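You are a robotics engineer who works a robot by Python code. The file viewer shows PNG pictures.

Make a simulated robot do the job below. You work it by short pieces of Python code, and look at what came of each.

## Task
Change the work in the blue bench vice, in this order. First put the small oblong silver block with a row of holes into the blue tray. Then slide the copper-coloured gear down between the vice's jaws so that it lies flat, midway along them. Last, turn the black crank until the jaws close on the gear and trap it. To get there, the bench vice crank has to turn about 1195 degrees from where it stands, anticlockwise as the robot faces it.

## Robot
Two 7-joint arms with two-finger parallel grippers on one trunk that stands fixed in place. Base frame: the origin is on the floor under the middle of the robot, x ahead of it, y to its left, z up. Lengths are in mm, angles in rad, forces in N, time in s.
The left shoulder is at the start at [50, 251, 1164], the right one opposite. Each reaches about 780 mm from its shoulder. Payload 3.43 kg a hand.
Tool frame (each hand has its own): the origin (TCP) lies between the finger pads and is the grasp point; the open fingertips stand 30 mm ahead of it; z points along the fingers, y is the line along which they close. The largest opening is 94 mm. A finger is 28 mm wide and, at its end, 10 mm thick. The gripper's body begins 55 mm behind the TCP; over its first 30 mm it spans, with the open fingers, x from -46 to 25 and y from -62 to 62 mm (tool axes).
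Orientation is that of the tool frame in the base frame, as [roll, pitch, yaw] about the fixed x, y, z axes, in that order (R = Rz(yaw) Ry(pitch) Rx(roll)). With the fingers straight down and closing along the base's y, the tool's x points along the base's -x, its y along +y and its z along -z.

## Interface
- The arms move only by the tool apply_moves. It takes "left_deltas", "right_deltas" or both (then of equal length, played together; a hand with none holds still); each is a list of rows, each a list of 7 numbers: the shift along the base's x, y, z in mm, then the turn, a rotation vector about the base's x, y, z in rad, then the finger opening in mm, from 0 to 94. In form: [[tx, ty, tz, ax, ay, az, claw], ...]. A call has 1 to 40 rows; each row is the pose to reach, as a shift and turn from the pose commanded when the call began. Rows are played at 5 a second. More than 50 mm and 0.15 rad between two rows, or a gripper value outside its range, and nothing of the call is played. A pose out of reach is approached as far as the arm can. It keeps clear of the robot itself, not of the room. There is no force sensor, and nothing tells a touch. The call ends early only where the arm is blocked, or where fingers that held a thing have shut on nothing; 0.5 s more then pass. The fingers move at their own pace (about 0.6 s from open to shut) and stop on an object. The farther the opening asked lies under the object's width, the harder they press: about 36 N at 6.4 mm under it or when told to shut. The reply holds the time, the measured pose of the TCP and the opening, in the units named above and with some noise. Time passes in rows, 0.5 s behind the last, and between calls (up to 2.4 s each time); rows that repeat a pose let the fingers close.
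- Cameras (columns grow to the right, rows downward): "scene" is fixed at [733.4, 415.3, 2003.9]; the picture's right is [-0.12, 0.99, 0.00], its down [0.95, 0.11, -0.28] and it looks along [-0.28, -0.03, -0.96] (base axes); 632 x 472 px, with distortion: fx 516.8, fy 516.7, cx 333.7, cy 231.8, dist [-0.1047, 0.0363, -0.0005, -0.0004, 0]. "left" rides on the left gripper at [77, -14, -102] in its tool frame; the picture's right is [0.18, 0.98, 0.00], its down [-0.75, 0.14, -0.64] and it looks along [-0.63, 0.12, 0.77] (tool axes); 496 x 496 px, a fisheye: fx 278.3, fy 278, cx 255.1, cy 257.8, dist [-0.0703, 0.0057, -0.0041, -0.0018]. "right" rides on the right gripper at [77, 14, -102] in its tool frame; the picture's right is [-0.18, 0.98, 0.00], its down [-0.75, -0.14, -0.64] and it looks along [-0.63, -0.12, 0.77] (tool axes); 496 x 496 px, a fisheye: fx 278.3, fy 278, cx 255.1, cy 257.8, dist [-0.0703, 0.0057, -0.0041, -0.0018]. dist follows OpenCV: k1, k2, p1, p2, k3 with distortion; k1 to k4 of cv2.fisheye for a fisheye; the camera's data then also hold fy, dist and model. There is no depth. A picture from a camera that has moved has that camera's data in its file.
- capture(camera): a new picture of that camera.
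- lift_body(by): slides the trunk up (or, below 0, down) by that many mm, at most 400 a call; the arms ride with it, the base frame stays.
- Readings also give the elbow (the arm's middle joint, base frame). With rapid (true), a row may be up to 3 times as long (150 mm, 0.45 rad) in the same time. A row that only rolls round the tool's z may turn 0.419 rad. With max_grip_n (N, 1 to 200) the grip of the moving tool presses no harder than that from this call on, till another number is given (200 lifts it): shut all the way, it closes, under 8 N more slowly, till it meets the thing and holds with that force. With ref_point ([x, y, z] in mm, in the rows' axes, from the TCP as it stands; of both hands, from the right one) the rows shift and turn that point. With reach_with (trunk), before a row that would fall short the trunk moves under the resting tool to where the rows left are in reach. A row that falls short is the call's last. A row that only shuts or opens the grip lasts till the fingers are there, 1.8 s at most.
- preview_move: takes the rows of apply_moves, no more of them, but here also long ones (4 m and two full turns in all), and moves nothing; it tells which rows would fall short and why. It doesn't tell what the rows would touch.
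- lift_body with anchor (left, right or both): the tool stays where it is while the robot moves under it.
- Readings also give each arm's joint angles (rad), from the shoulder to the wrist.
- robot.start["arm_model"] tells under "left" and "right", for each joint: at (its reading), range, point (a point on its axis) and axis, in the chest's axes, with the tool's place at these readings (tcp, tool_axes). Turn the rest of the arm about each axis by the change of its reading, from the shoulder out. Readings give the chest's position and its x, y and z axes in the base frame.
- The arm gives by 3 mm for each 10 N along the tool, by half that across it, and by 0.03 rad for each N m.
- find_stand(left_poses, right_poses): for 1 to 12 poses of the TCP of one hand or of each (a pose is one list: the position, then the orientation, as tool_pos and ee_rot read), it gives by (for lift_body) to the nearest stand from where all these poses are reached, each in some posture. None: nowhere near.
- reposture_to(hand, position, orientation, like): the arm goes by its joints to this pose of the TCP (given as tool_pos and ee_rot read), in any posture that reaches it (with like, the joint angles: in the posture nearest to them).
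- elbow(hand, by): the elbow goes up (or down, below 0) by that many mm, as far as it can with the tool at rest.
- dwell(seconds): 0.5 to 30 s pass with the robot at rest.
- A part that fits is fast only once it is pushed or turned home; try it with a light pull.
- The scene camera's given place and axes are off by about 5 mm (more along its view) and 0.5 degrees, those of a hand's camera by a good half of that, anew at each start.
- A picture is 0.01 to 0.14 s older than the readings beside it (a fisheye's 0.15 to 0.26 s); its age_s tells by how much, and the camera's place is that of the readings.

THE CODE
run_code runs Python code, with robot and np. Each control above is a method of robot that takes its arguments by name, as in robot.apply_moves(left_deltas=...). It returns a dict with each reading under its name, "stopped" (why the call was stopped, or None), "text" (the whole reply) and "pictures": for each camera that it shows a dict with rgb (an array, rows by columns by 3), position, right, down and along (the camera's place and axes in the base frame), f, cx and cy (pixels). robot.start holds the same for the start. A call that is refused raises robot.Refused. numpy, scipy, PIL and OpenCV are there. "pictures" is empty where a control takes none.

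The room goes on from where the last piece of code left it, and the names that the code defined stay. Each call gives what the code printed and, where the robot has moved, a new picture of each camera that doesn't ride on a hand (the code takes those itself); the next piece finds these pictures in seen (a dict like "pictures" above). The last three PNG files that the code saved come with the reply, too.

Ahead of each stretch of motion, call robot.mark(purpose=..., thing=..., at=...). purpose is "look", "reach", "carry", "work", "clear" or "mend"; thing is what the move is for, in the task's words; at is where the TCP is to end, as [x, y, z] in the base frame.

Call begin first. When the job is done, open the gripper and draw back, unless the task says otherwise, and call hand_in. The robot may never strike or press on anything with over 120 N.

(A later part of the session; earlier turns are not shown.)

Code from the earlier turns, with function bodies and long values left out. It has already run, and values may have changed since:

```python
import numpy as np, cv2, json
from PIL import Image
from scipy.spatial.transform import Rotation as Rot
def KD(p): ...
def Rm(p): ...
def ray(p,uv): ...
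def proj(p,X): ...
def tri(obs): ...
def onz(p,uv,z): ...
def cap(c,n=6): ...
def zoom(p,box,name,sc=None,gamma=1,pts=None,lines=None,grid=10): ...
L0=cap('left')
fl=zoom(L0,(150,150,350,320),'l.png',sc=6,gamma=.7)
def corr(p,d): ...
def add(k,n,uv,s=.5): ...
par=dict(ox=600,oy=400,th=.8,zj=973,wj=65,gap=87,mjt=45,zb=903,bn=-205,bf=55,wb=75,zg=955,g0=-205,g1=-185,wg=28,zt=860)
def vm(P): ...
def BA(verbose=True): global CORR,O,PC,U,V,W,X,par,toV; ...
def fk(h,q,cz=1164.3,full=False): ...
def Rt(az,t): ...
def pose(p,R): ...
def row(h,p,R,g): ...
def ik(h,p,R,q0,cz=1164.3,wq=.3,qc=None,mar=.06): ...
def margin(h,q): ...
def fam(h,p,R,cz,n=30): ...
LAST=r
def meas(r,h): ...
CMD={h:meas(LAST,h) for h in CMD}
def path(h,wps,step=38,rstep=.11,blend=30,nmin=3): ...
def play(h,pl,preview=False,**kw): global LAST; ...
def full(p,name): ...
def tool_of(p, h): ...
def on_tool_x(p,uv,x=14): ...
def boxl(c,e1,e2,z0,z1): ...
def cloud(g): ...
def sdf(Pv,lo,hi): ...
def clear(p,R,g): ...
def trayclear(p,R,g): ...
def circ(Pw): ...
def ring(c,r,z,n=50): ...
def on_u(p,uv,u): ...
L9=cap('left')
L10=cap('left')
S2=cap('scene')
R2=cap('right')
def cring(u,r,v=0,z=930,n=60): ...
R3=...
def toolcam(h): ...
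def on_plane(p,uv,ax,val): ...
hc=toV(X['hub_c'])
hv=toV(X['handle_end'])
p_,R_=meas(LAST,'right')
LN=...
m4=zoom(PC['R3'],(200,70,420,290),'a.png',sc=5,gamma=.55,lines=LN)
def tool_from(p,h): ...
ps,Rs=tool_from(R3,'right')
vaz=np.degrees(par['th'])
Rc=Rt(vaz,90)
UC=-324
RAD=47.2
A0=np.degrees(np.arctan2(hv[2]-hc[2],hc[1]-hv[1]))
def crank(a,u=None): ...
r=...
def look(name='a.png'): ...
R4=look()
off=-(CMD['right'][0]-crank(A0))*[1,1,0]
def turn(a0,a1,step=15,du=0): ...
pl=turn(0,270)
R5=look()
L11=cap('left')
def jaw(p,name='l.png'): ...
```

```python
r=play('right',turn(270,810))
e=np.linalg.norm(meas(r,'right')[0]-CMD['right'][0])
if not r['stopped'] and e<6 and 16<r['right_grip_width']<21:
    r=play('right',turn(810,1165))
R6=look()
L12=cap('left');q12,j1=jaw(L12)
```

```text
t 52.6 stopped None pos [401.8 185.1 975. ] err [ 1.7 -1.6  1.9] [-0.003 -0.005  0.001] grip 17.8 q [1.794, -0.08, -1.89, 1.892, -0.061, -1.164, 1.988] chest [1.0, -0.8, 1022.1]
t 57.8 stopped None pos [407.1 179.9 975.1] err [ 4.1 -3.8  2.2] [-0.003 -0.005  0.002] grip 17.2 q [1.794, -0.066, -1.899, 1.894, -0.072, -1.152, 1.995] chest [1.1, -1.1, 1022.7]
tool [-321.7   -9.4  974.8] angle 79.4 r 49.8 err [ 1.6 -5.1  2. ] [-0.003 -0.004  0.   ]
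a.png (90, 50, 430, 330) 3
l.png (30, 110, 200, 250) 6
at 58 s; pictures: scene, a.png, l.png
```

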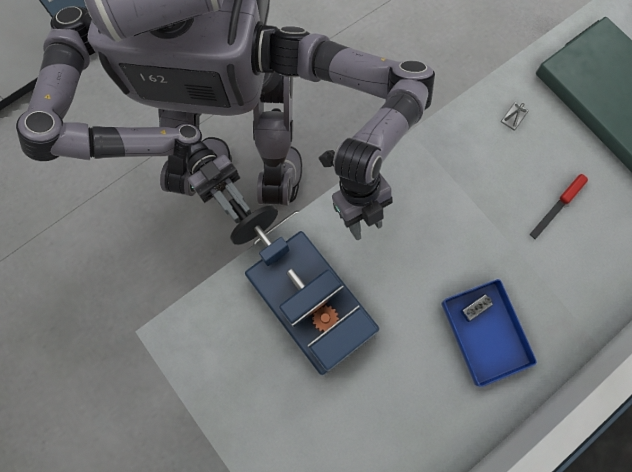

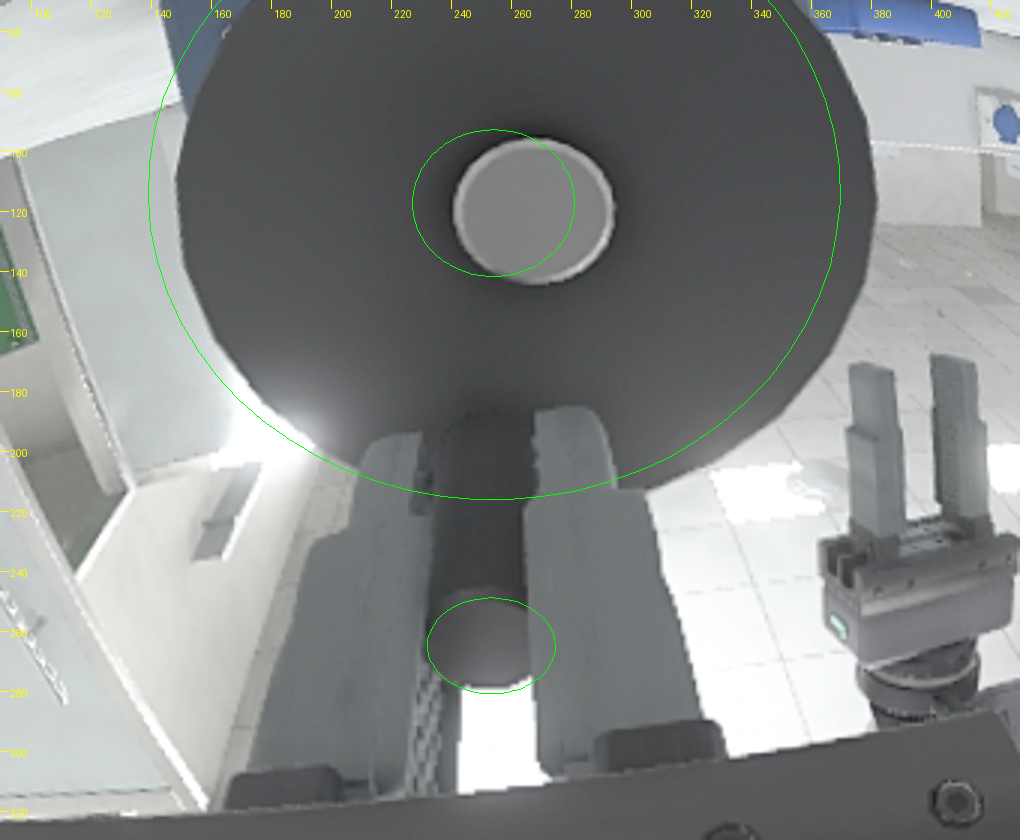

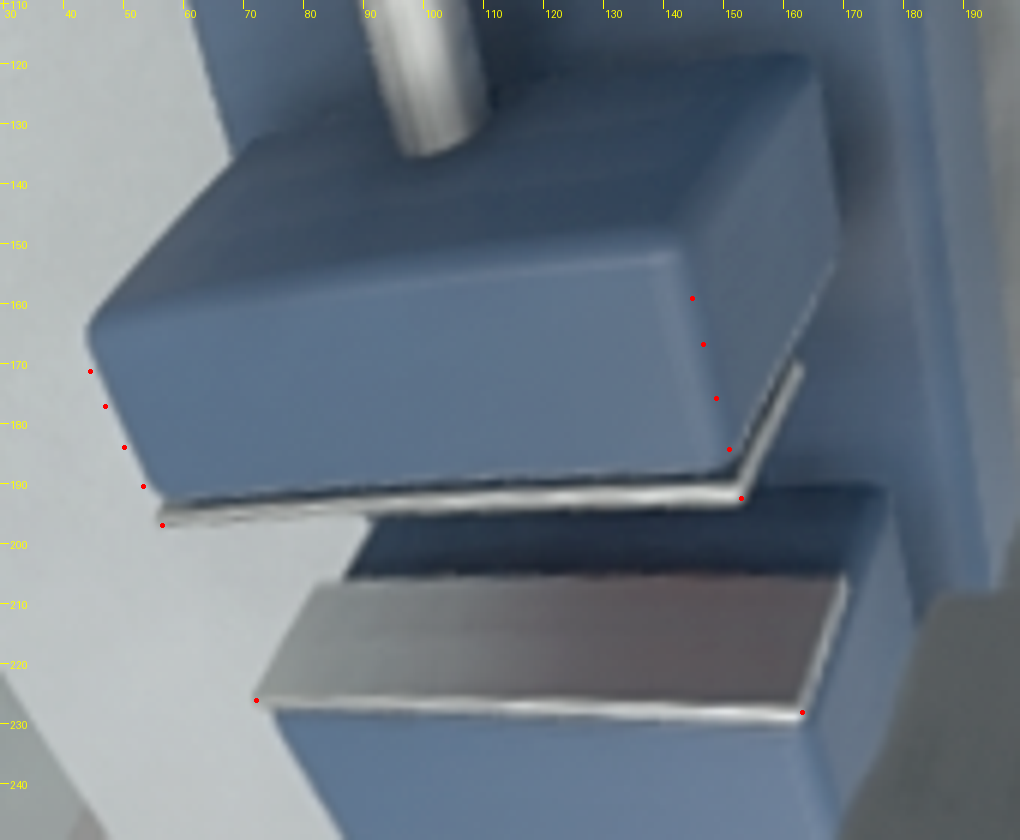

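```python
S3=cap('scene',12);q3=corr(S3,CORR['scene'])
k2=zoom(q3,(290,280,365,355),'a.png',sc=14,gamma=.6,grid=5,lines=[ring(W(-25,0,0),28.3,913),np.linspace(W(-53,-64,902),W(-53,64,902),5)])
R7=cap('right');full(R7,'r.png')
# jaw travel from the bright plate line in the left pictures
from scipy.ndimage import map_coordinates
def prof(p,c,us,z,vs=np.linspace(0,55,30)):
    q=corr(p,CORR[c]);g=p['rgb'].mean(2)
    return np.array([map_coordinates(g,proj(q,[W(u,v,z) for v in vs]).T[::-1],order=3).mean() for u in us])
def pk(p,c,u0,**k):
    us=np.arange(u0-7,u0+7,.1);y=prof(p,c,us,par['zj'],**k);y=np.maximum(y-(y.max()+np.median(y))/2,0);return (us@y/y.sum()).round(2)
for n,p,u in[('L10',L10,-90),('L11',L11,-81),('L12',L12,-51)]: print(n,pk(p,'left',u),pk(p,'left',1))
for n,p,u in[('S2',S2,-90),('S3',S3,-51)]: print(n,pk(p,'scene',u,vs=np.r_[-58:-30,30:58]),pk(p,'scene',1,vs=np.r_[-58:-30,30:58]))
us=np.arange(-100,-82,.5);print(np.c_[us,prof(L9,'left',us,par['zj']).round()].T)
j2=zoom(q12,(130,140,195,240),'l.png',sc=11,gamma=.6,grid=5,pts=[W(u,64,z) for u in(-50,-53,-56,0,3,6) for z in(969.5,936,906)])
```

```text
a.png (290, 280, 365, 355) 14
L10 -89.77 0.56
L11 -79.67 2.43
L12 -50.97 0.75
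S2 -89.03 0.88
S3 -50.52 0.87
[[-100.   -99.5  -99.   -98.5  -98.   -97.5  -97.   -96.5  -96.   -95.5  -95.   -94.5  -94.   -93.5  -93.   -92.5  -92.   -91.5  -91.   -90.5  -90.   -89.5
   -89.   -88.5  -88.   -87.5  -87.   -86.5  -86.   -85.5  -85.   -84.5  -84.   -83.5  -83.   -82.5]
 [  65.    65.    64.    64.    64.    63.    63.    60.    56.    52.    52.    57.    53.    26.    24.    25.    27.    43.    70.   125.   179.   141.
   124.   116.    98.   107.   111.   111.   110.   110.   110.   110.   110.   109.   109.   110. ]]
l.png (130, 140, 195, 240) 11
at 58 s; pictures: a.png, r.png, l.png
```

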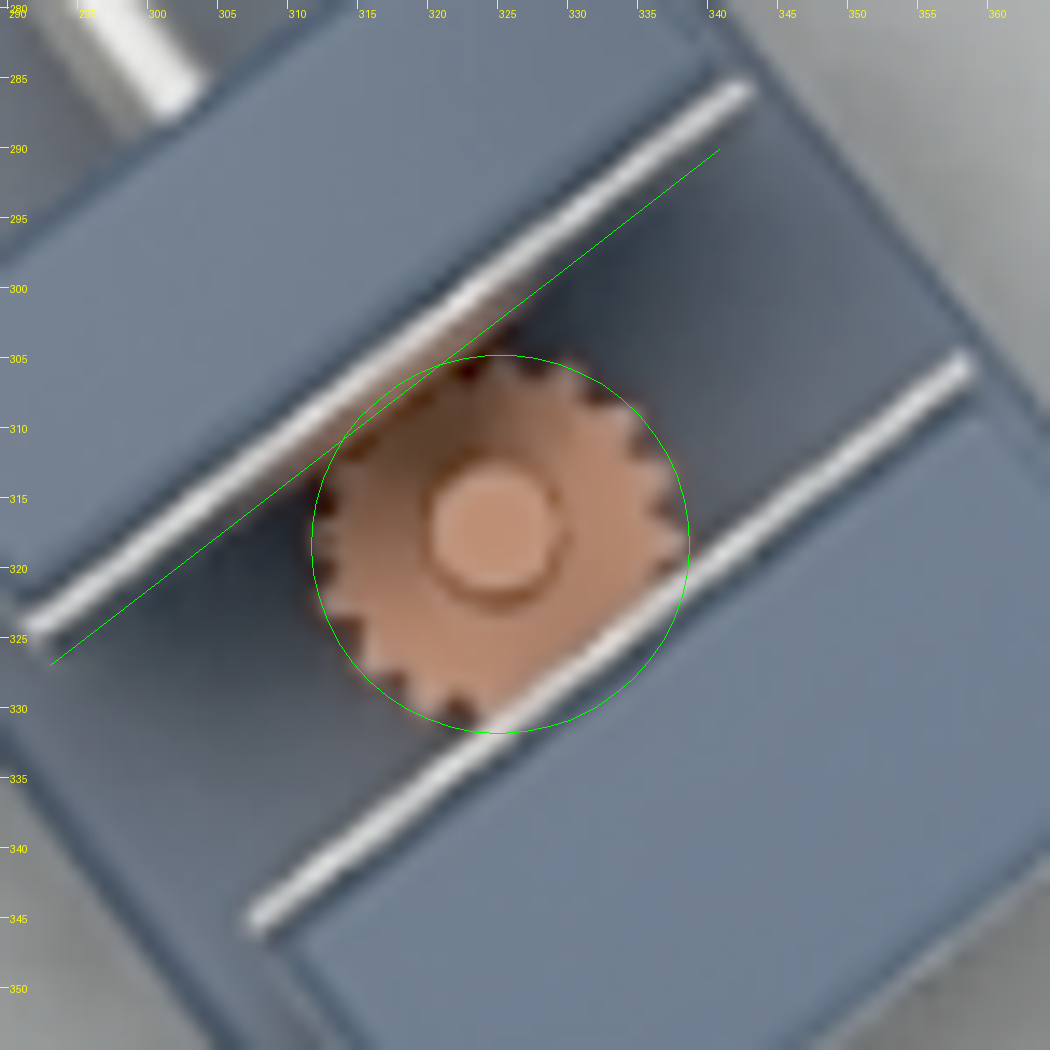

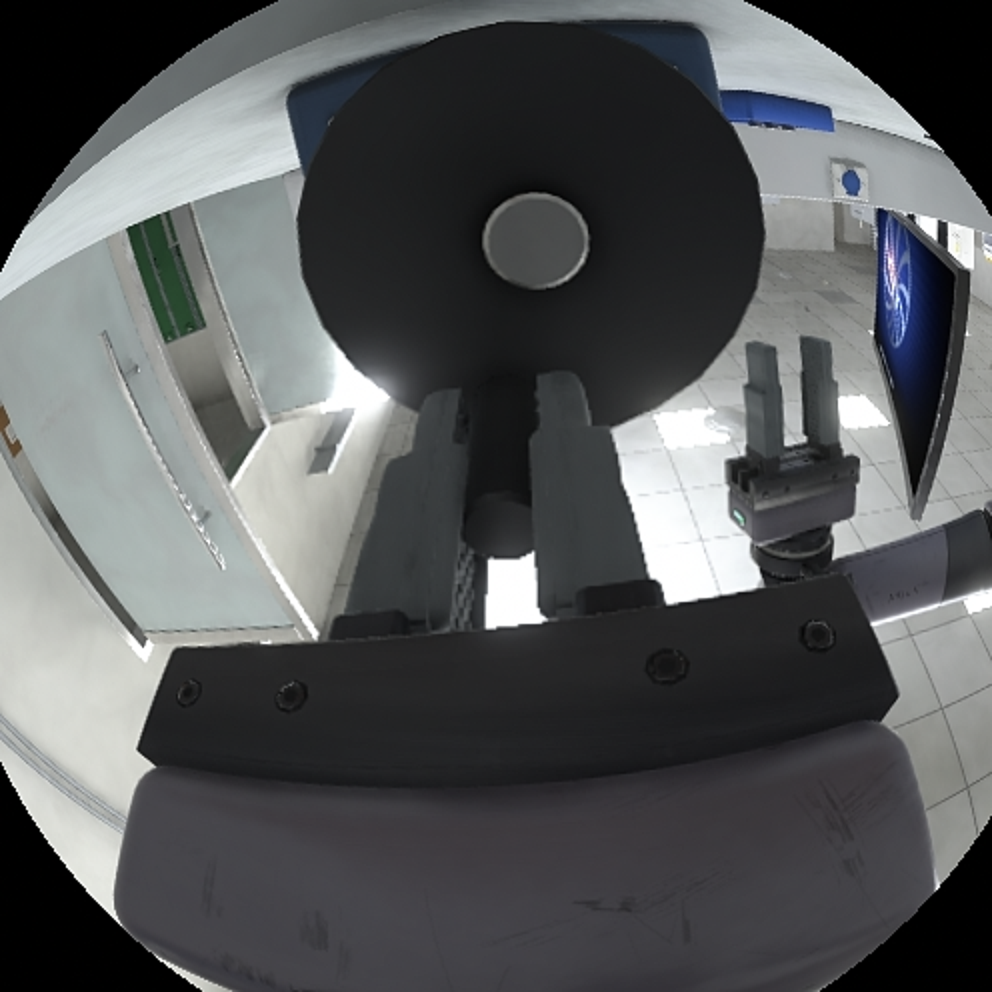

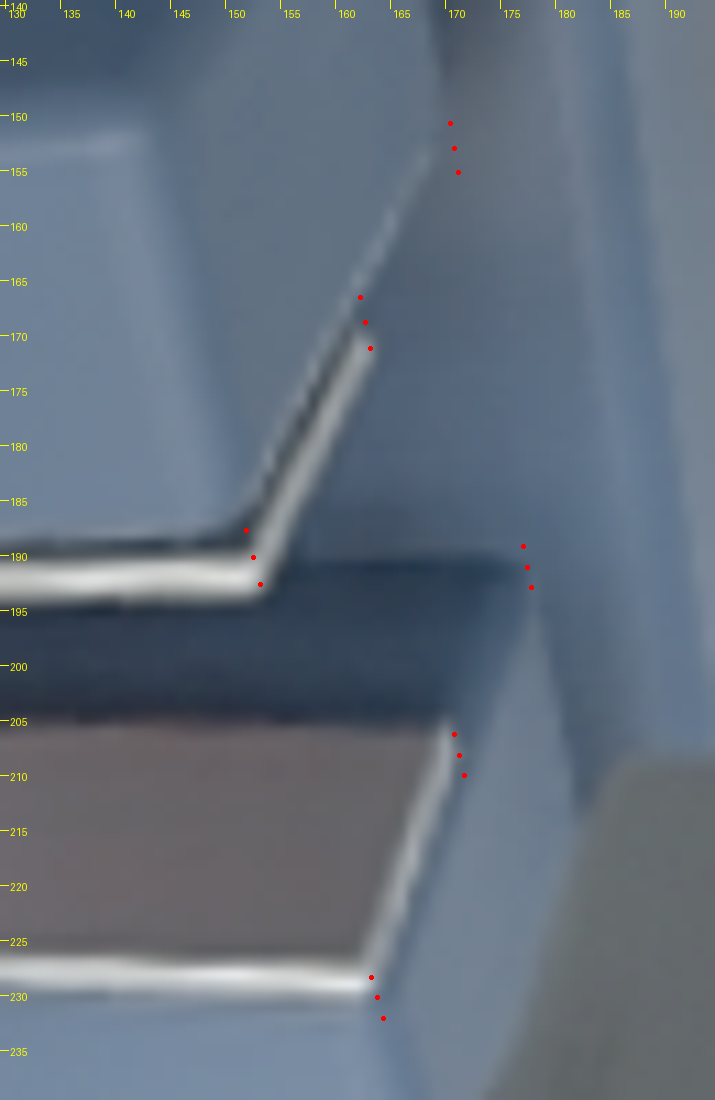

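```python
rel=crank(A0+1157)-off;end=rel-105*U-4*V+[0,0,12]
robot.mark(purpose='clear',thing='black crank',at=list(map(float,end)))
r=play('right',[((CMD['right'][0]+rel)/2,Rc,50),(rel,Rc,50)])
if r['right_grip_width']>40:
    pl=path('right',[(end,Rc,50)],step=28)
    if play('right',pl,preview=True): play('right',pl)
R8=cap('right');full(R8,'r.png')
S4=cap('scene',12);L13=cap('left')
print('left',pk(L13,'left',-51),pk(L13,'left',1))
print('scene',pk(S4,'scene',-51,vs=np.r_[-58:-30,30:58]),pk(S4,'scene',1,vs=np.r_[-58:-30,30:58]))
k2=zoom(corr(S4,CORR['scene']),(290,280,365,355),'a.png',sc=14,gamma=.6,grid=5,lines=[ring(W(-25,0,0),28.3,913)])
m5=zoom(corr(R8,CORR['right']),(170,10,350,190),'b.png',sc=6,gamma=.55,lines=[cring(hc[0],12.3,hc[1],hc[2])],pts=[crank(a,hv[0]) for a in(60,70,80,90)])
```

```text
t 58.8 stopped None pos [406.2 178.4 972.4] err [-1.4 -0.8  0.6] [-0.006  0.004 -0.002] grip 49.7 q [1.787, -0.058, -1.901, 1.897, -0.075, -1.148, 1.997] chest [0.7, -0.6, 1022.6]
6 every row is in reach
t 60.4 stopped None pos [334.1 102.3 984.9] err [-2.   0.2  1.1] [-0.005  0.003  0.   ] grip 49.7 q [1.852, 0.091, -1.897, 2.33, -0.056, -1.421, 1.983] chest [0.7, -0.6, 1022.9]
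left -51.53 -0.2
scene -50.52 0.87
a.png (290, 280, 365, 355) 14
b.png (170, 10, 350, 190) 6
at 60 s; pictures: scene, r.png, a.png, b.png
```

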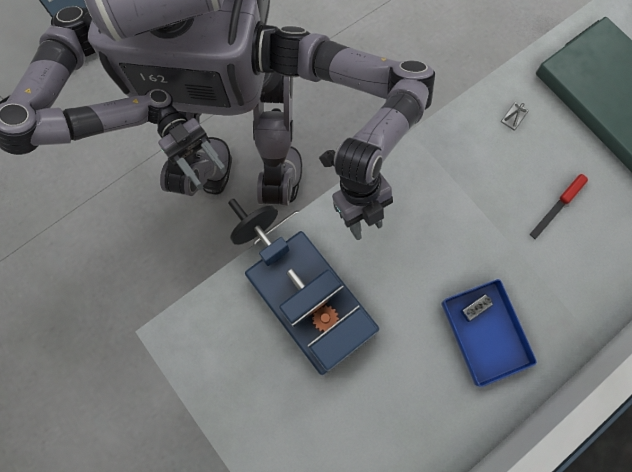

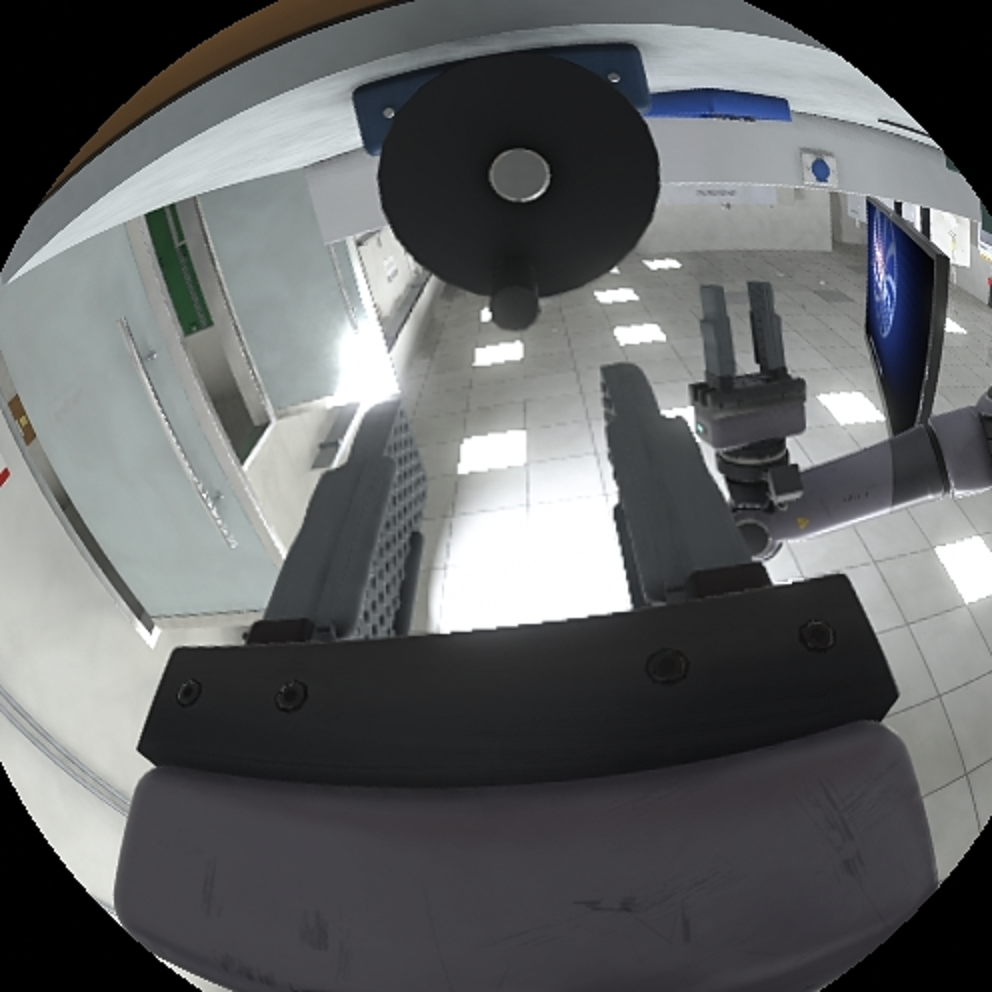

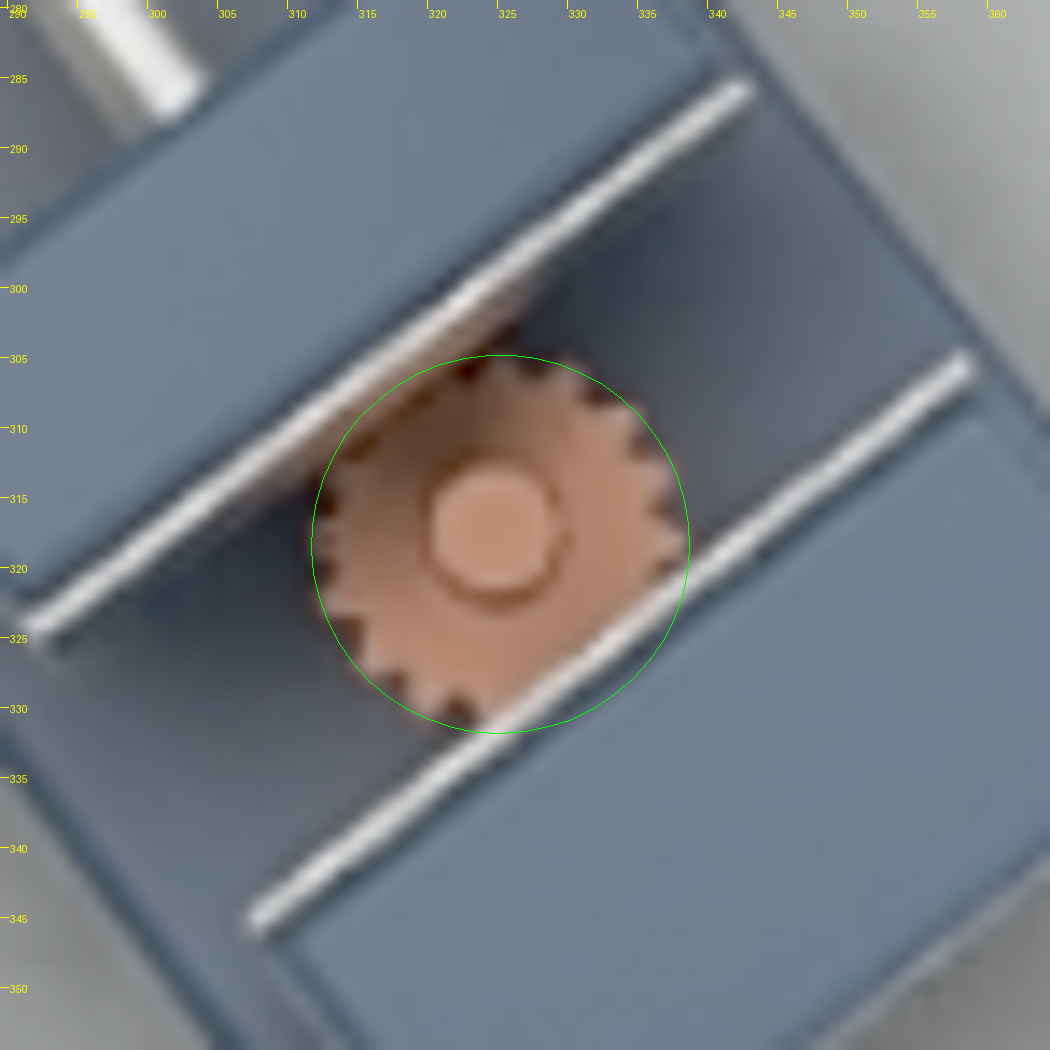

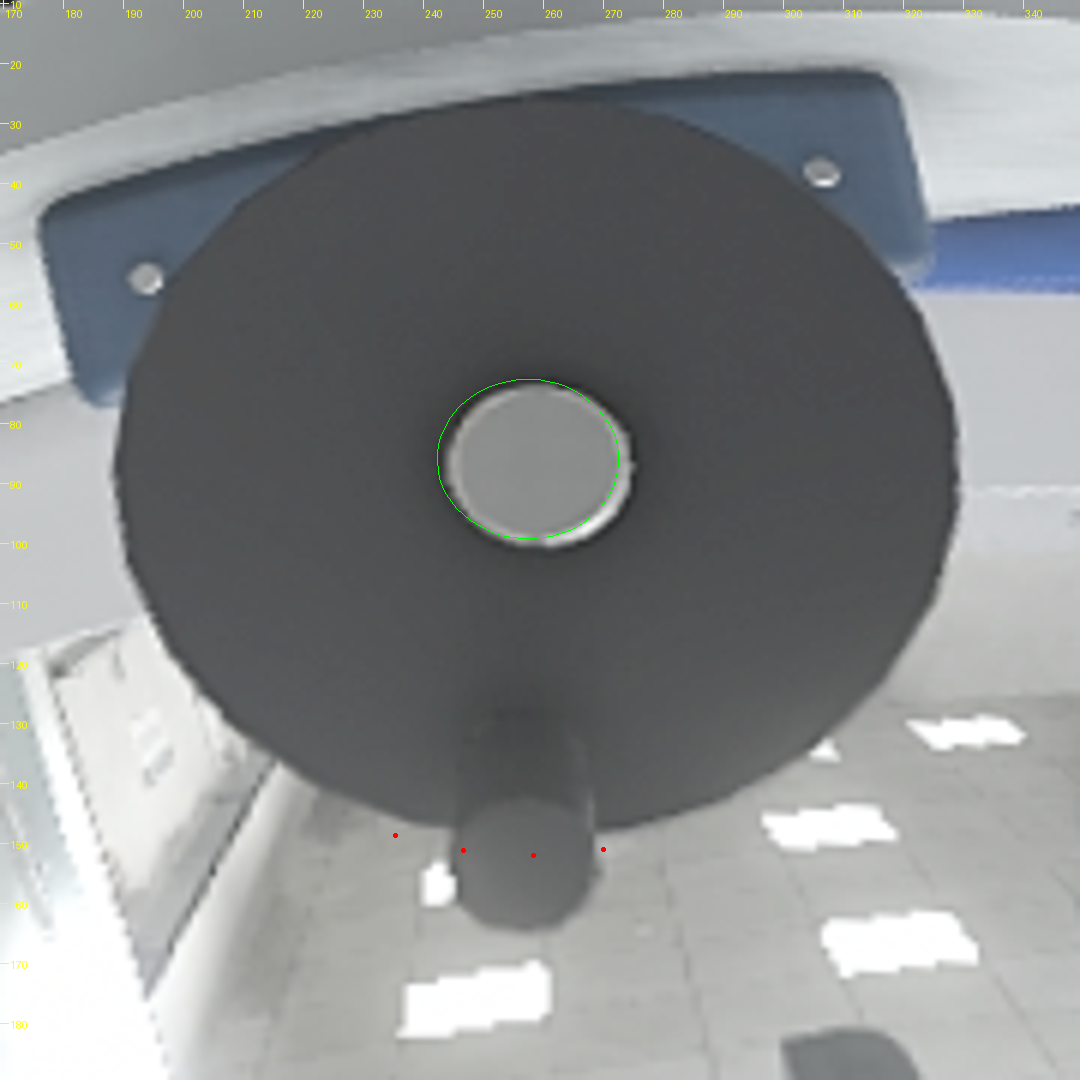

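```python
print([p['age_s'] for p in(R4,R5,R6,R7,R8,S3,S4,L12)])
def fingers(p,R,g):
    L=[]
    for s_ in(1,-1):
        L.append(p+np.array([[-14,s_*g/2,-55],[-14,s_*g/2,30],[-14,s_*(g/2+9),30],[-14,s_*(g/2+9),0],[-14,s_*(g/2+14),0],[-14,s_*(g/2+14),-55]])@R.T)
    return L
zoom(corr(S3,CORR['scene']),(185,150,285,250),'a.png',sc=10,gamma=.7,lines=fingers(*tool_from(R7,'right'),18))
zoom(corr(S4,CORR['scene']),(165,130,285,250),'b.png',sc=9,gamma=.7,lines=fingers(*tool_from(R8,'right'),50),pts=[crank(a,hv[0]) for a in(60,70,80,90)])
d=S4['rgb'].astype(float)-S3['rgb'];print(np.abs(d[280:340,290:350]).mean(),np.abs(d[280:340,290:350]-d[280:340,290:350].mean((0,1))).max())
Image.fromarray(np.clip(128+8*d[240:380,250:390],0,255).astype(np.uint8)).resize((840,840),Image.NEAREST).save('c.png')
d=R7['rgb'].astype(float)-R6['rgb'];print(np.abs(d[90:150,230:300]).max(),R7['position']-R6['position'])
```

```text
[0.249, 0.245, 0.232, 0.232, 0.253, 0.034, 0.022, 0.199]
a.png (185, 150, 285, 250) 10
b.png (165, 130, 285, 250) 9
0.36212962962962963 7.011666666666667
2.0 [0. 0. 0.]
at 60 s; pictures: a.png, b.png, c.png
```

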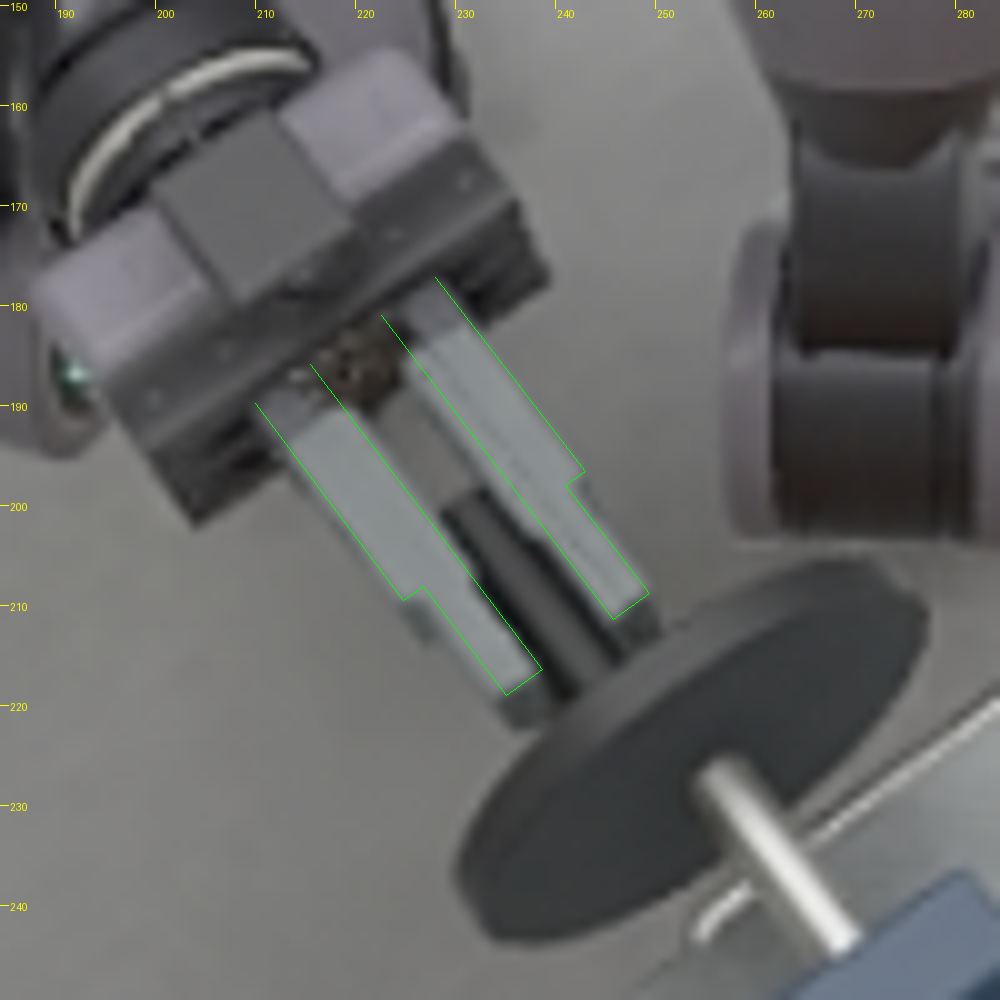

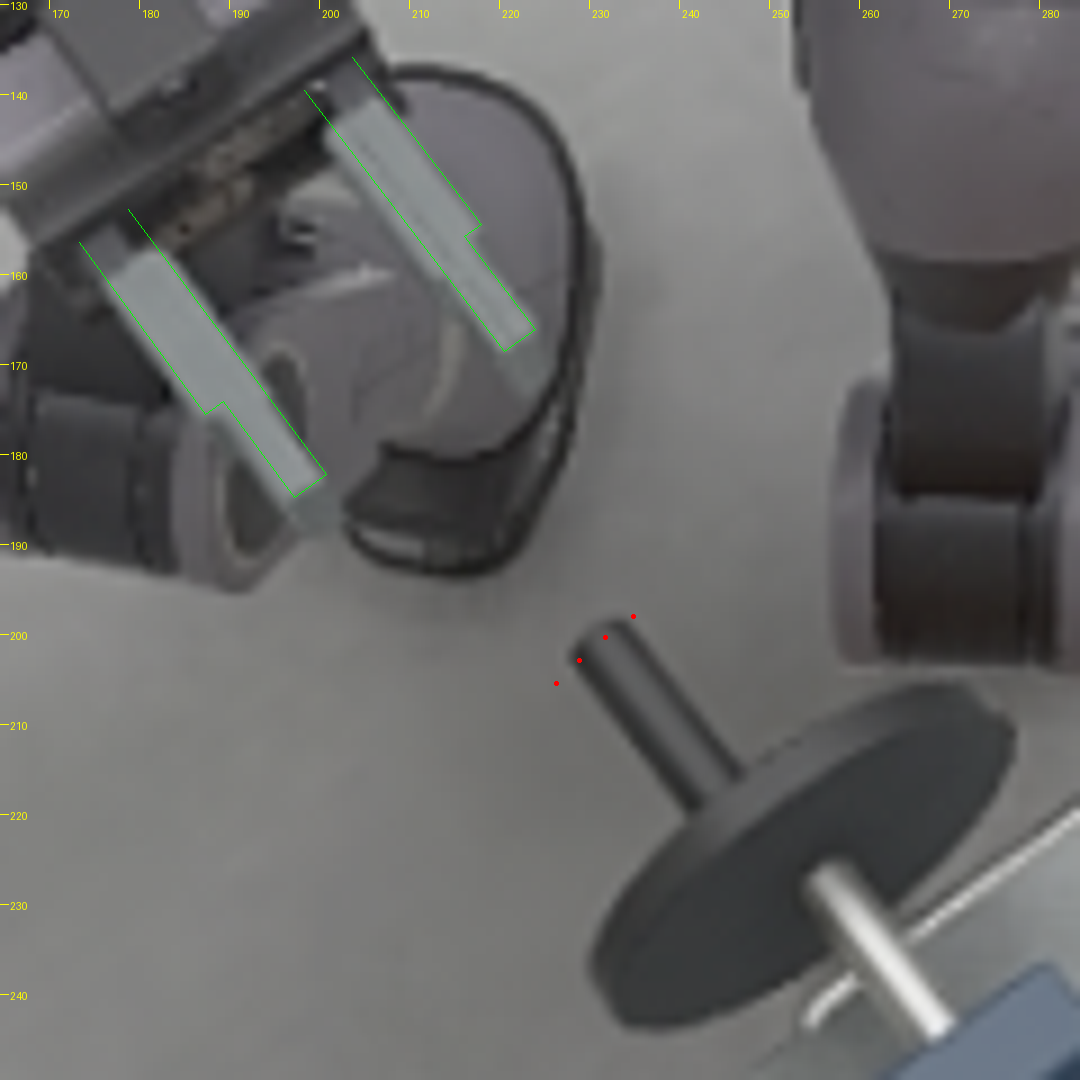

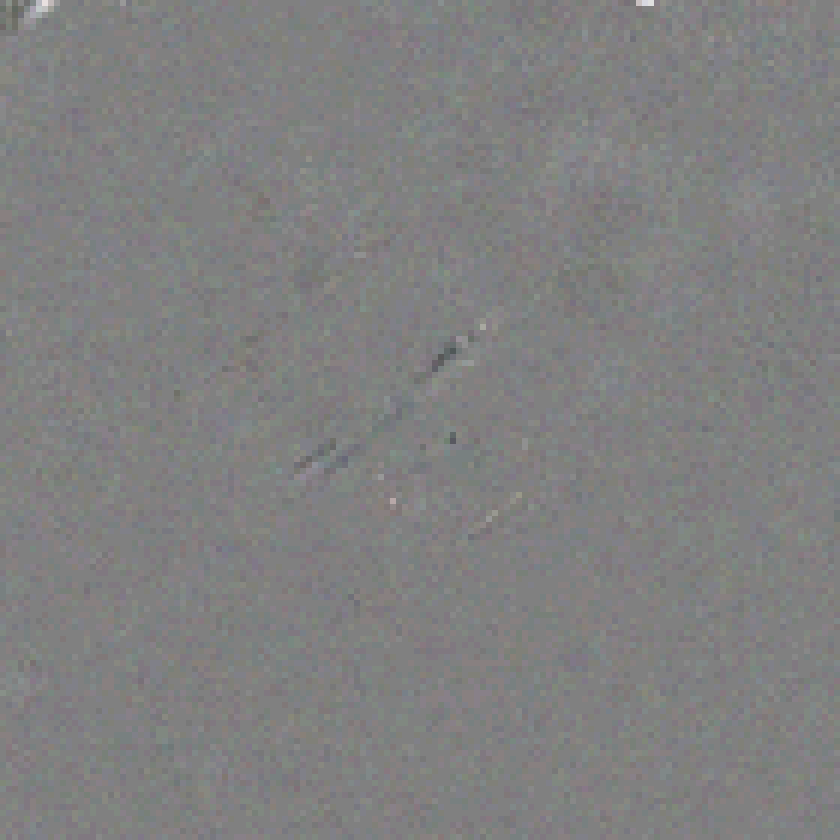

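```python
def gearfit(p,c,u0,z=913,amin=0,amax=360):
    q=corr(p,CORR[c]);g=p['rgb'][...,0].astype(float)
    # tooth phase along the rim on both free sides gives the centre along the screw
    def ph(uc,vc,a0):
        a=np.radians(np.linspace(a0-45,a0+45,181));y=0
        for r_ in(25,26,27): y=y+map_coordinates(g,proj(q,[W(uc+r_*np.cos(t),vc+r_*np.sin(t),z) for t in a]).T[::-1],order=3)
        y=y-np.polyval(np.polyfit(a,y,2),a);return -np.degrees(np.angle((y*np.hanning(181)*np.exp(-16j*a)).sum()))/16
    uc=u0
    for i in range(5):
        d=(ph(uc,0,90)-ph(uc,0,270)+11.25)%22.5-11.25;uc-=np.radians(d)/2*26
    return round(uc,2),round(ph(uc,0,90)%22.5,1)
print('S2',gearfit(S2,'scene',-33),'S3',gearfit(S3,'scene',-25),'S4',gearfit(S4,'scene',-25))
q=corr(S4,CORR['scene'])
us=np.arange(-60,10,.5)
for ch in(0,2):
    y=np.array([map_coordinates(S4['rgb'][...,ch].astype(float),proj(q,[W(u,v,par['zj']) for v in np.r_[-58:-32:.5,32:58:.5]]).T[::-1],order=3).mean() for u in us])
    print([(float(a),int(b)) for a,b in zip(us,y) if a<-42 or a>-6])
q=PC['L3']
def on_v(p,uv,v):
    o,d=ray(p,uv);return toV(o+d*(v-(o-O)@V)/(d@V)).round(1)
zz=zoom(q,(205,135,260,260),'a.png',sc=9,gamma=.6,grid=5,lines=[np.linspace(W(u,64,936),W(u,64,969),8) for u in(-88,-92)])
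zz=zoom(corr(L9,CORR['left']),(410,200,480,255),'b.png',sc=14,gamma=.5,grid=5,lines=[np.linspace(W(u,40,969),W(u,64,969),8) for u in(-88,-92)])
```

```text
S2 (np.float64(-32.28), np.float64(9.0)) S3 (np.float64(-25.81), np.float64(6.1)) S4 (np.float64(-25.81), np.float64(6.1))
[(-60.0, 66), (-59.5, 65), (-59.0, 63), (-58.5, 60), (-58.0, 57), (-57.5, 55), (-57.0, 52), (-56.5, 50), (-56.0, 46), (-55.5, 41), (-55.0, 35), (-54.5, 29), (-54.0, 28), (-53.5, 35), (-53.0, 53), (-52.5, 80), (-52.0, 113), (-51.5, 145), (-51.0, 169), (-50.5, 176), (-50.0, 167), (-49.5, 144), (-49.0, 113), (-48.5, 82), (-48.0, 56), (-47.5, 38), (-47.0, 29), (-46.5, 26), (-46.0, 26), (-45.5, 26), (-45.0, 26), (-44.5, 25), (-44.0, 24), (-43.5, 23), (-43.0, 22), (-42.5, 22), (-5.5, 52), (-5.0, 52), (-4.5, 51), (-4.0, 50), (-3.5, 48), (-3.0, 47), (-2.5, 48), (-2.0, 56), (-1.5, 72), (-1.0, 97), (-0.5, 126), (0.0, 154), (0.5, 173), (1.0, 177), (1.5, 165), (2.0, 141), (2.5, 111), (3.0, 80), (3.5, 56), (4.0, 41), (4.5, 33), (5.0, 33), (5.5, 36), (6.0, 43), (6.5, 50), (7.0, 57), (7.5, 63), (8.0, 67), (8.5, 69), (9.0, 69), (9.5, 68)]
[(-60.0, 95), (-59.5, 94), (-59.0, 92), (-58.5, 89), (-58.0, 86), (-57.5, 83), (-57.0, 80), (-56.5, 76), (-56.0, 71), (-55.5, 64), (-55.0, 56), (-54.5, 48), (-54.0, 45), (-53.5, 49), (-53.0, 64), (-52.5, 89), (-52.0, 120), (-51.5, 151), (-51.0, 173), (-50.5, 180), (-50.0, 171), (-49.5, 148), (-49.0, 118), (-48.5, 87), (-48.0, 62), (-47.5, 46), (-47.0, 38), (-46.5, 36), (-46.0, 37), (-45.5, 39), (-45.0, 39), (-44.5, 38), (-44.0, 37), (-43.5, 36), (-43.0, 36), (-42.5, 36), (-5.5, 69), (-5.0, 69), (-4.5, 68), (-4.0, 65), (-3.5, 62), (-3.0, 60), (-2.5, 60), (-2.0, 66), (-1.5, 80), (-1.0, 103), (-0.5, 132), (0.0, 158), (0.5, 177), (1.0, 181), (1.5, 170), (2.0, 147), (2.5, 119), (3.0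, 91), (3.5, 70), (4.0, 57), (4.5, 53), (5.0, 55), (5.5, 61), (6.0, 69), (6.5, 79), (7.0, 87), (7.5, 94), (8.0, 99), (8.5, 102), (9.0, 102), (9.5, 101)]
a.png (205, 135, 260, 260) 9
b.png (410, 200, 480, 255) 14
at 60 s; pictures: a.png, b.png
```

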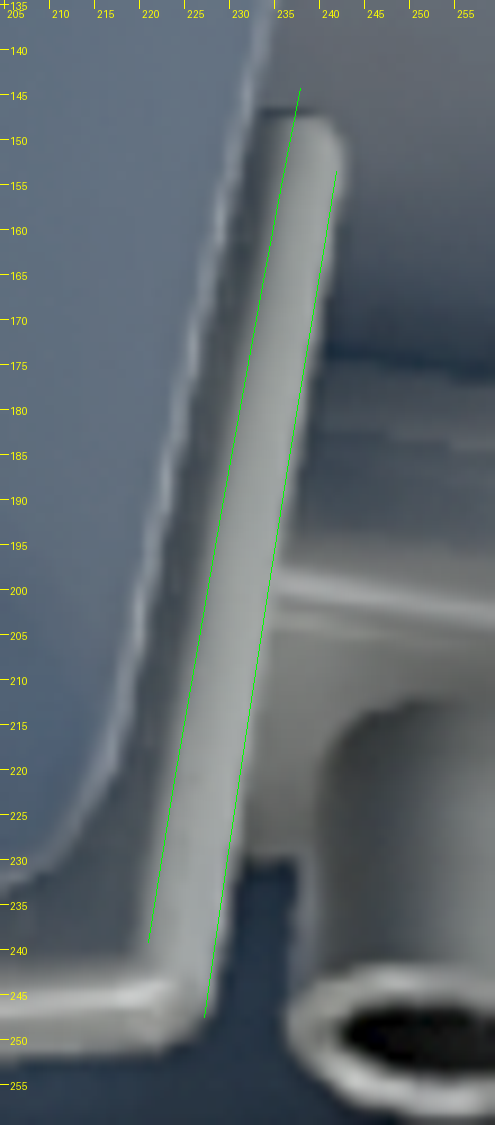

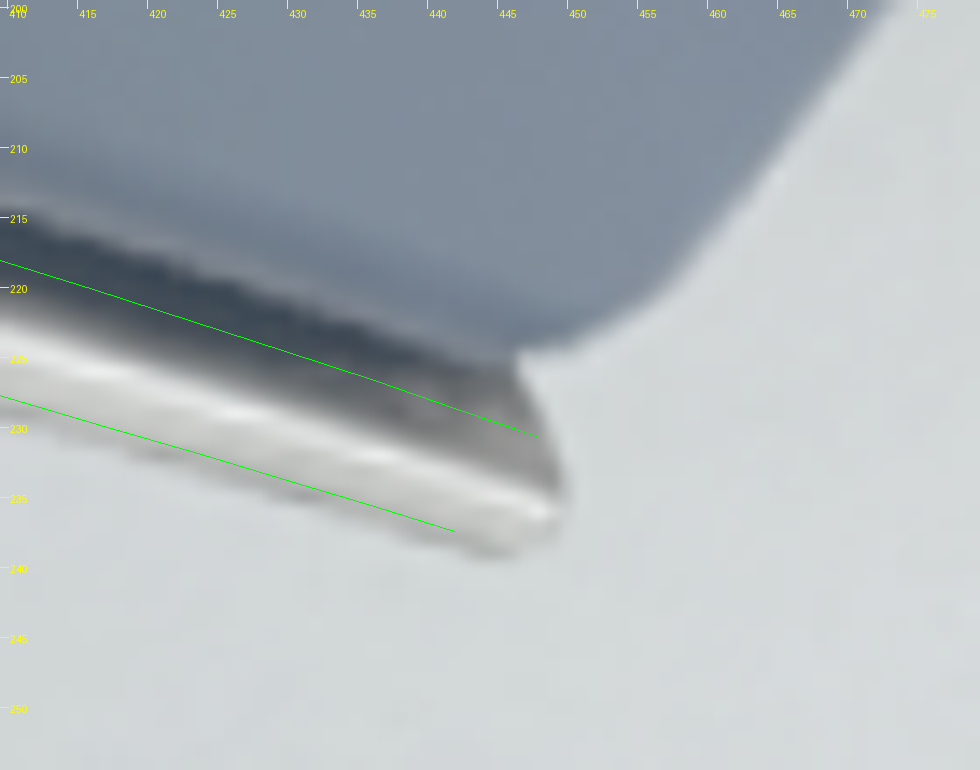

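```python
g0=crank(A0+1159.5)-off
robot.mark(purpose='reach',thing='black crank',at=list(map(float,g0)))
r=play('right',path('right',[(g0-50*U,Rc,40),(g0,Rc,34)],step=26,blend=20))
def ang(r):
    v=toV(tool_from(robot.capture(camera='right')['pictures']['right'],'right')[0])
    return 1080+np.degrees(np.arccos(np.clip((hc[1]-v[1])/np.hypot(hc[1]-v[1],v[2]-hc[2]),-1,1)))
if not r['stopped']:
    r=play('right',[(g0,Rc,0)],max_grip_n=25)
    m0=ang(r);print('angle',m0)
    if 14<r['right_grip_width']<21:
        robot.mark(purpose='work',thing='black crank, tightened until the jaws trap the gear',at=list(map(float,crank(A0+1170))))
        r=play('right',[(crank(A0+a)-off,Rc,0) for a in(1163,1167,1170)])
        m1=ang(r);print('angle',m1,'lag deg',1170-m1)
S5=cap('scene',8)
print('scene',pk(S5,'scene',-51,vs=np.r_[-58:-30,30:58]),pk(S5,'scene',1,vs=np.r_[-58:-30,30:58]),gearfit(S5,'scene',-25))
```

```text
t 62.2 stopped None pos [403.5 180.5 970.9] err [-2.7 -0.1 -1.3] [-0.003  0.     0.001] grip 34.5 q [1.78, -0.065, -1.899, 1.897, -0.08, -1.154, 1.991] chest [0.7, -0.6, 1022.8]
t 63.2 stopped None pos [404.  180.2 971.1] err [-2.2 -0.4 -1.1] [-0.005 -0.    -0.001] grip 17.4 q [1.78, -0.065, -1.897, 1.895, -0.077, -1.157, 1.99] chest [0.7, -0.8, 1022.8]
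angle 1160.380269832574
t 64.1 stopped None pos [402.7 183.1 973. ] err [ 2.6 -3.6 -0.1] [-0.01  -0.005 -0.001] grip 17.7 q [1.798, -0.082, -1.904, 1.894, -0.063, -1.166, 1.995] chest [-0.3, 0.2, 1024.1]
angle 1166.9033305332612 lag deg 3.096669466738831
scene -50.36 0.88 (np.float64(-25.67), np.float64(6.1))
at 64 s; pictures: scene
```

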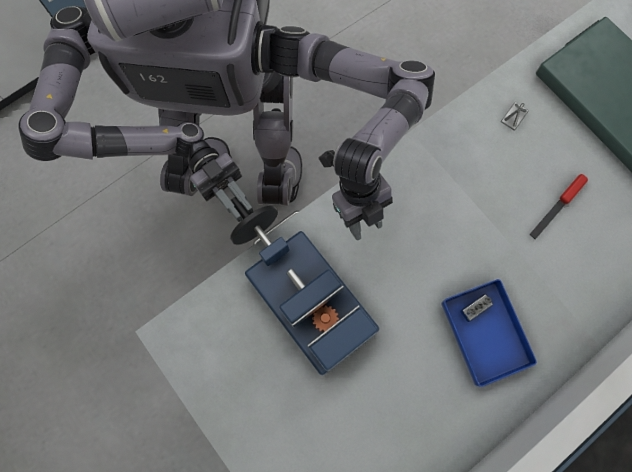

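```python
ac=1170
def stepto(a1):
    global ac
    n=3
    r=play('right',[(crank(A0+a)-off,Rc,0) for a in np.linspace(ac,a1,n+1)[1:]]);ac=a1
    m=ang(r);S=cap('scene',4)
    j=pk(S,'scene',-50,vs=np.r_[-58:-30,30:58])
    print('cmd',a1,'angle',round(m,1),'lag',round(a1-m,1),'jaw',j,'gear',gearfit(S,'scene',-25))
    return r,m
robot.mark(purpose='work',thing='black crank, tightened until the jaws trap the gear',at=list(map(float,crank(A0+1198))))
for a in(1184,1197,1205):
    r,m=stepto(a)
    if r['stopped'] or a-m>7.5: break
```

```text
t 65.0 stopped None pos [392.1 193.9 973.2] err [ 0.1 -0.8  1.4] [-0.004 -0.004  0.002] grip 17.4 q [1.785, -0.119, -1.892, 1.881, -0.056, -1.192, 1.986] chest [-0.8, 0.3, 1024.1]
cmd 1184 angle 1180.2 lag 3.8 jaw -49.74 gear (np.float64(-25.12), np.float64(5.8))
t 66.0 stopped None pos [388.  198.8 970.5] err [ 3.1 -3.1  2.3] [-0.009 -0.007  0.001] grip 17.4 q [1.778, -0.143, -1.888, 1.873, -0.051, -1.206, 1.976] chest [-0.7, -0.1, 1024.1]
cmd 1197 angle 1190.9 lag 6.1 jaw -49.47 gear (np.float64(-24.72), np.float64(5.5))
t 67.1 stopped None pos [382.3 204.  968.1] err [ 1.4 -1.9  3.2] [-0.006 -0.005 -0.001] grip 17.7 q [1.766, -0.164, -1.888, 1.862, -0.056, -1.222, 1.974] chest [-0.7, 0.1, 1024.1]
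cmd 1205 angle 1200.9 lag 4.1 jaw -49.09 gear (np.float64(-24.51), np.float64(5.5))
at 67 s; pictures: scene
```

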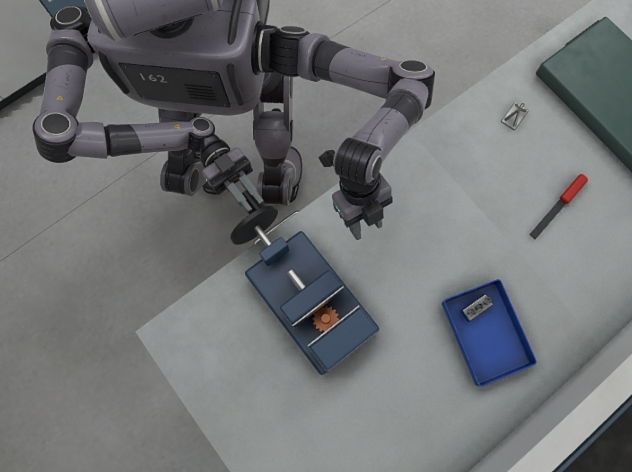

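```python
for a in(1216,1227):
    r,m=stepto(a)
    if r['stopped'] or a-m>8.5: break
R9=look()
```

```text
t 68.1 stopped None pos [377.9 209.1 959.3] err [ 1.9 -1.7  0.2] [-0.003 -0.003  0.003] grip 17.3 q [1.759, -0.194, -1.902, 1.85, -0.061, -1.239, 1.991] chest [-0.8, 0.5, 1023.9]
cmd 1216 angle 1214.0 lag 2.0 jaw -48.73 gear (np.float64(-24.01), np.float64(5.6))
t 68.9 stopped None pos [374.4 212.4 954.6] err [ 2.4 -2.5  2.5] [-0.008 -0.009  0.   ] grip 17.9 q [1.744, -0.211, -1.911, 1.84, -0.07, -1.251, 1.988] chest [0.1, 0.1, 1024.2]
cmd 1227 angle 1220.5 lag 6.5 jaw -48.42 gear (np.float64(-23.85), np.float64(5.8))
tool [-322.1   35.1  955.1] angle 140.5 r 45.9 err [ 1.2 -4.5  3. ] [-0.009 -0.009  0.001]
a.png (90, 50, 430, 330) 3
at 69 s; pictures: scene, a.png
```

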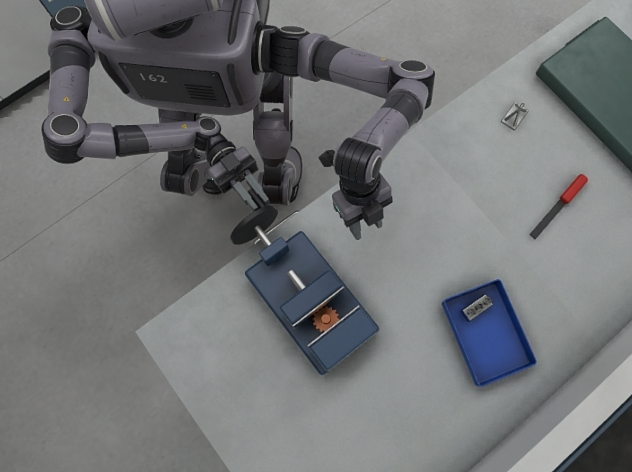

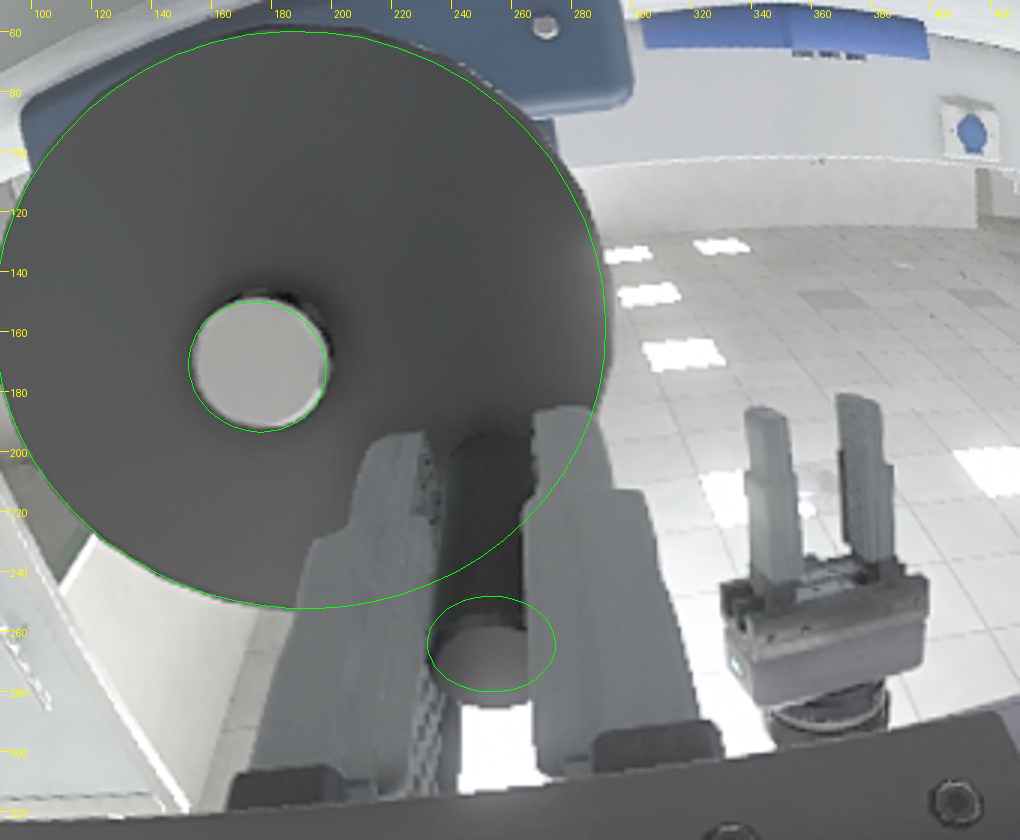

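```python
robot.mark(purpose='work',thing='black crank, tightened until the jaws trap the gear',at=list(map(float,crank(A0+1238))))
r,m=stepto(1238)
R9=look()
S6=cap('scene',10)
k2=zoom(corr(S6,CORR['scene']),(290,280,365,355),'b.png',sc=14,gamma=.6,grid=5)
```

```text
t 70.0 stopped None pos [371.6 215.9 945.2] err [ 2.7 -2.   1.1] [-0.004 -0.009 -0.001] grip 18.0 q [1.721, -0.229, -1.923, 1.827, -0.091, -1.264, 1.993] chest [0.2, 0.1, 1024.1]
cmd 1238 angle 1232.9 lag 5.1 jaw -48.07 gear (np.float64(-23.46), np.float64(5.3))
tool [-323.    41.1  946.3] angle 153.7 r 46.2 err [ 0.3 -2.8  2.2] [-0.005 -0.005  0.002]
a.png (90, 50, 430, 330) 3
b.png (290, 280, 365, 355) 14
at 70 s; pictures: scene, a.png, b.png
```

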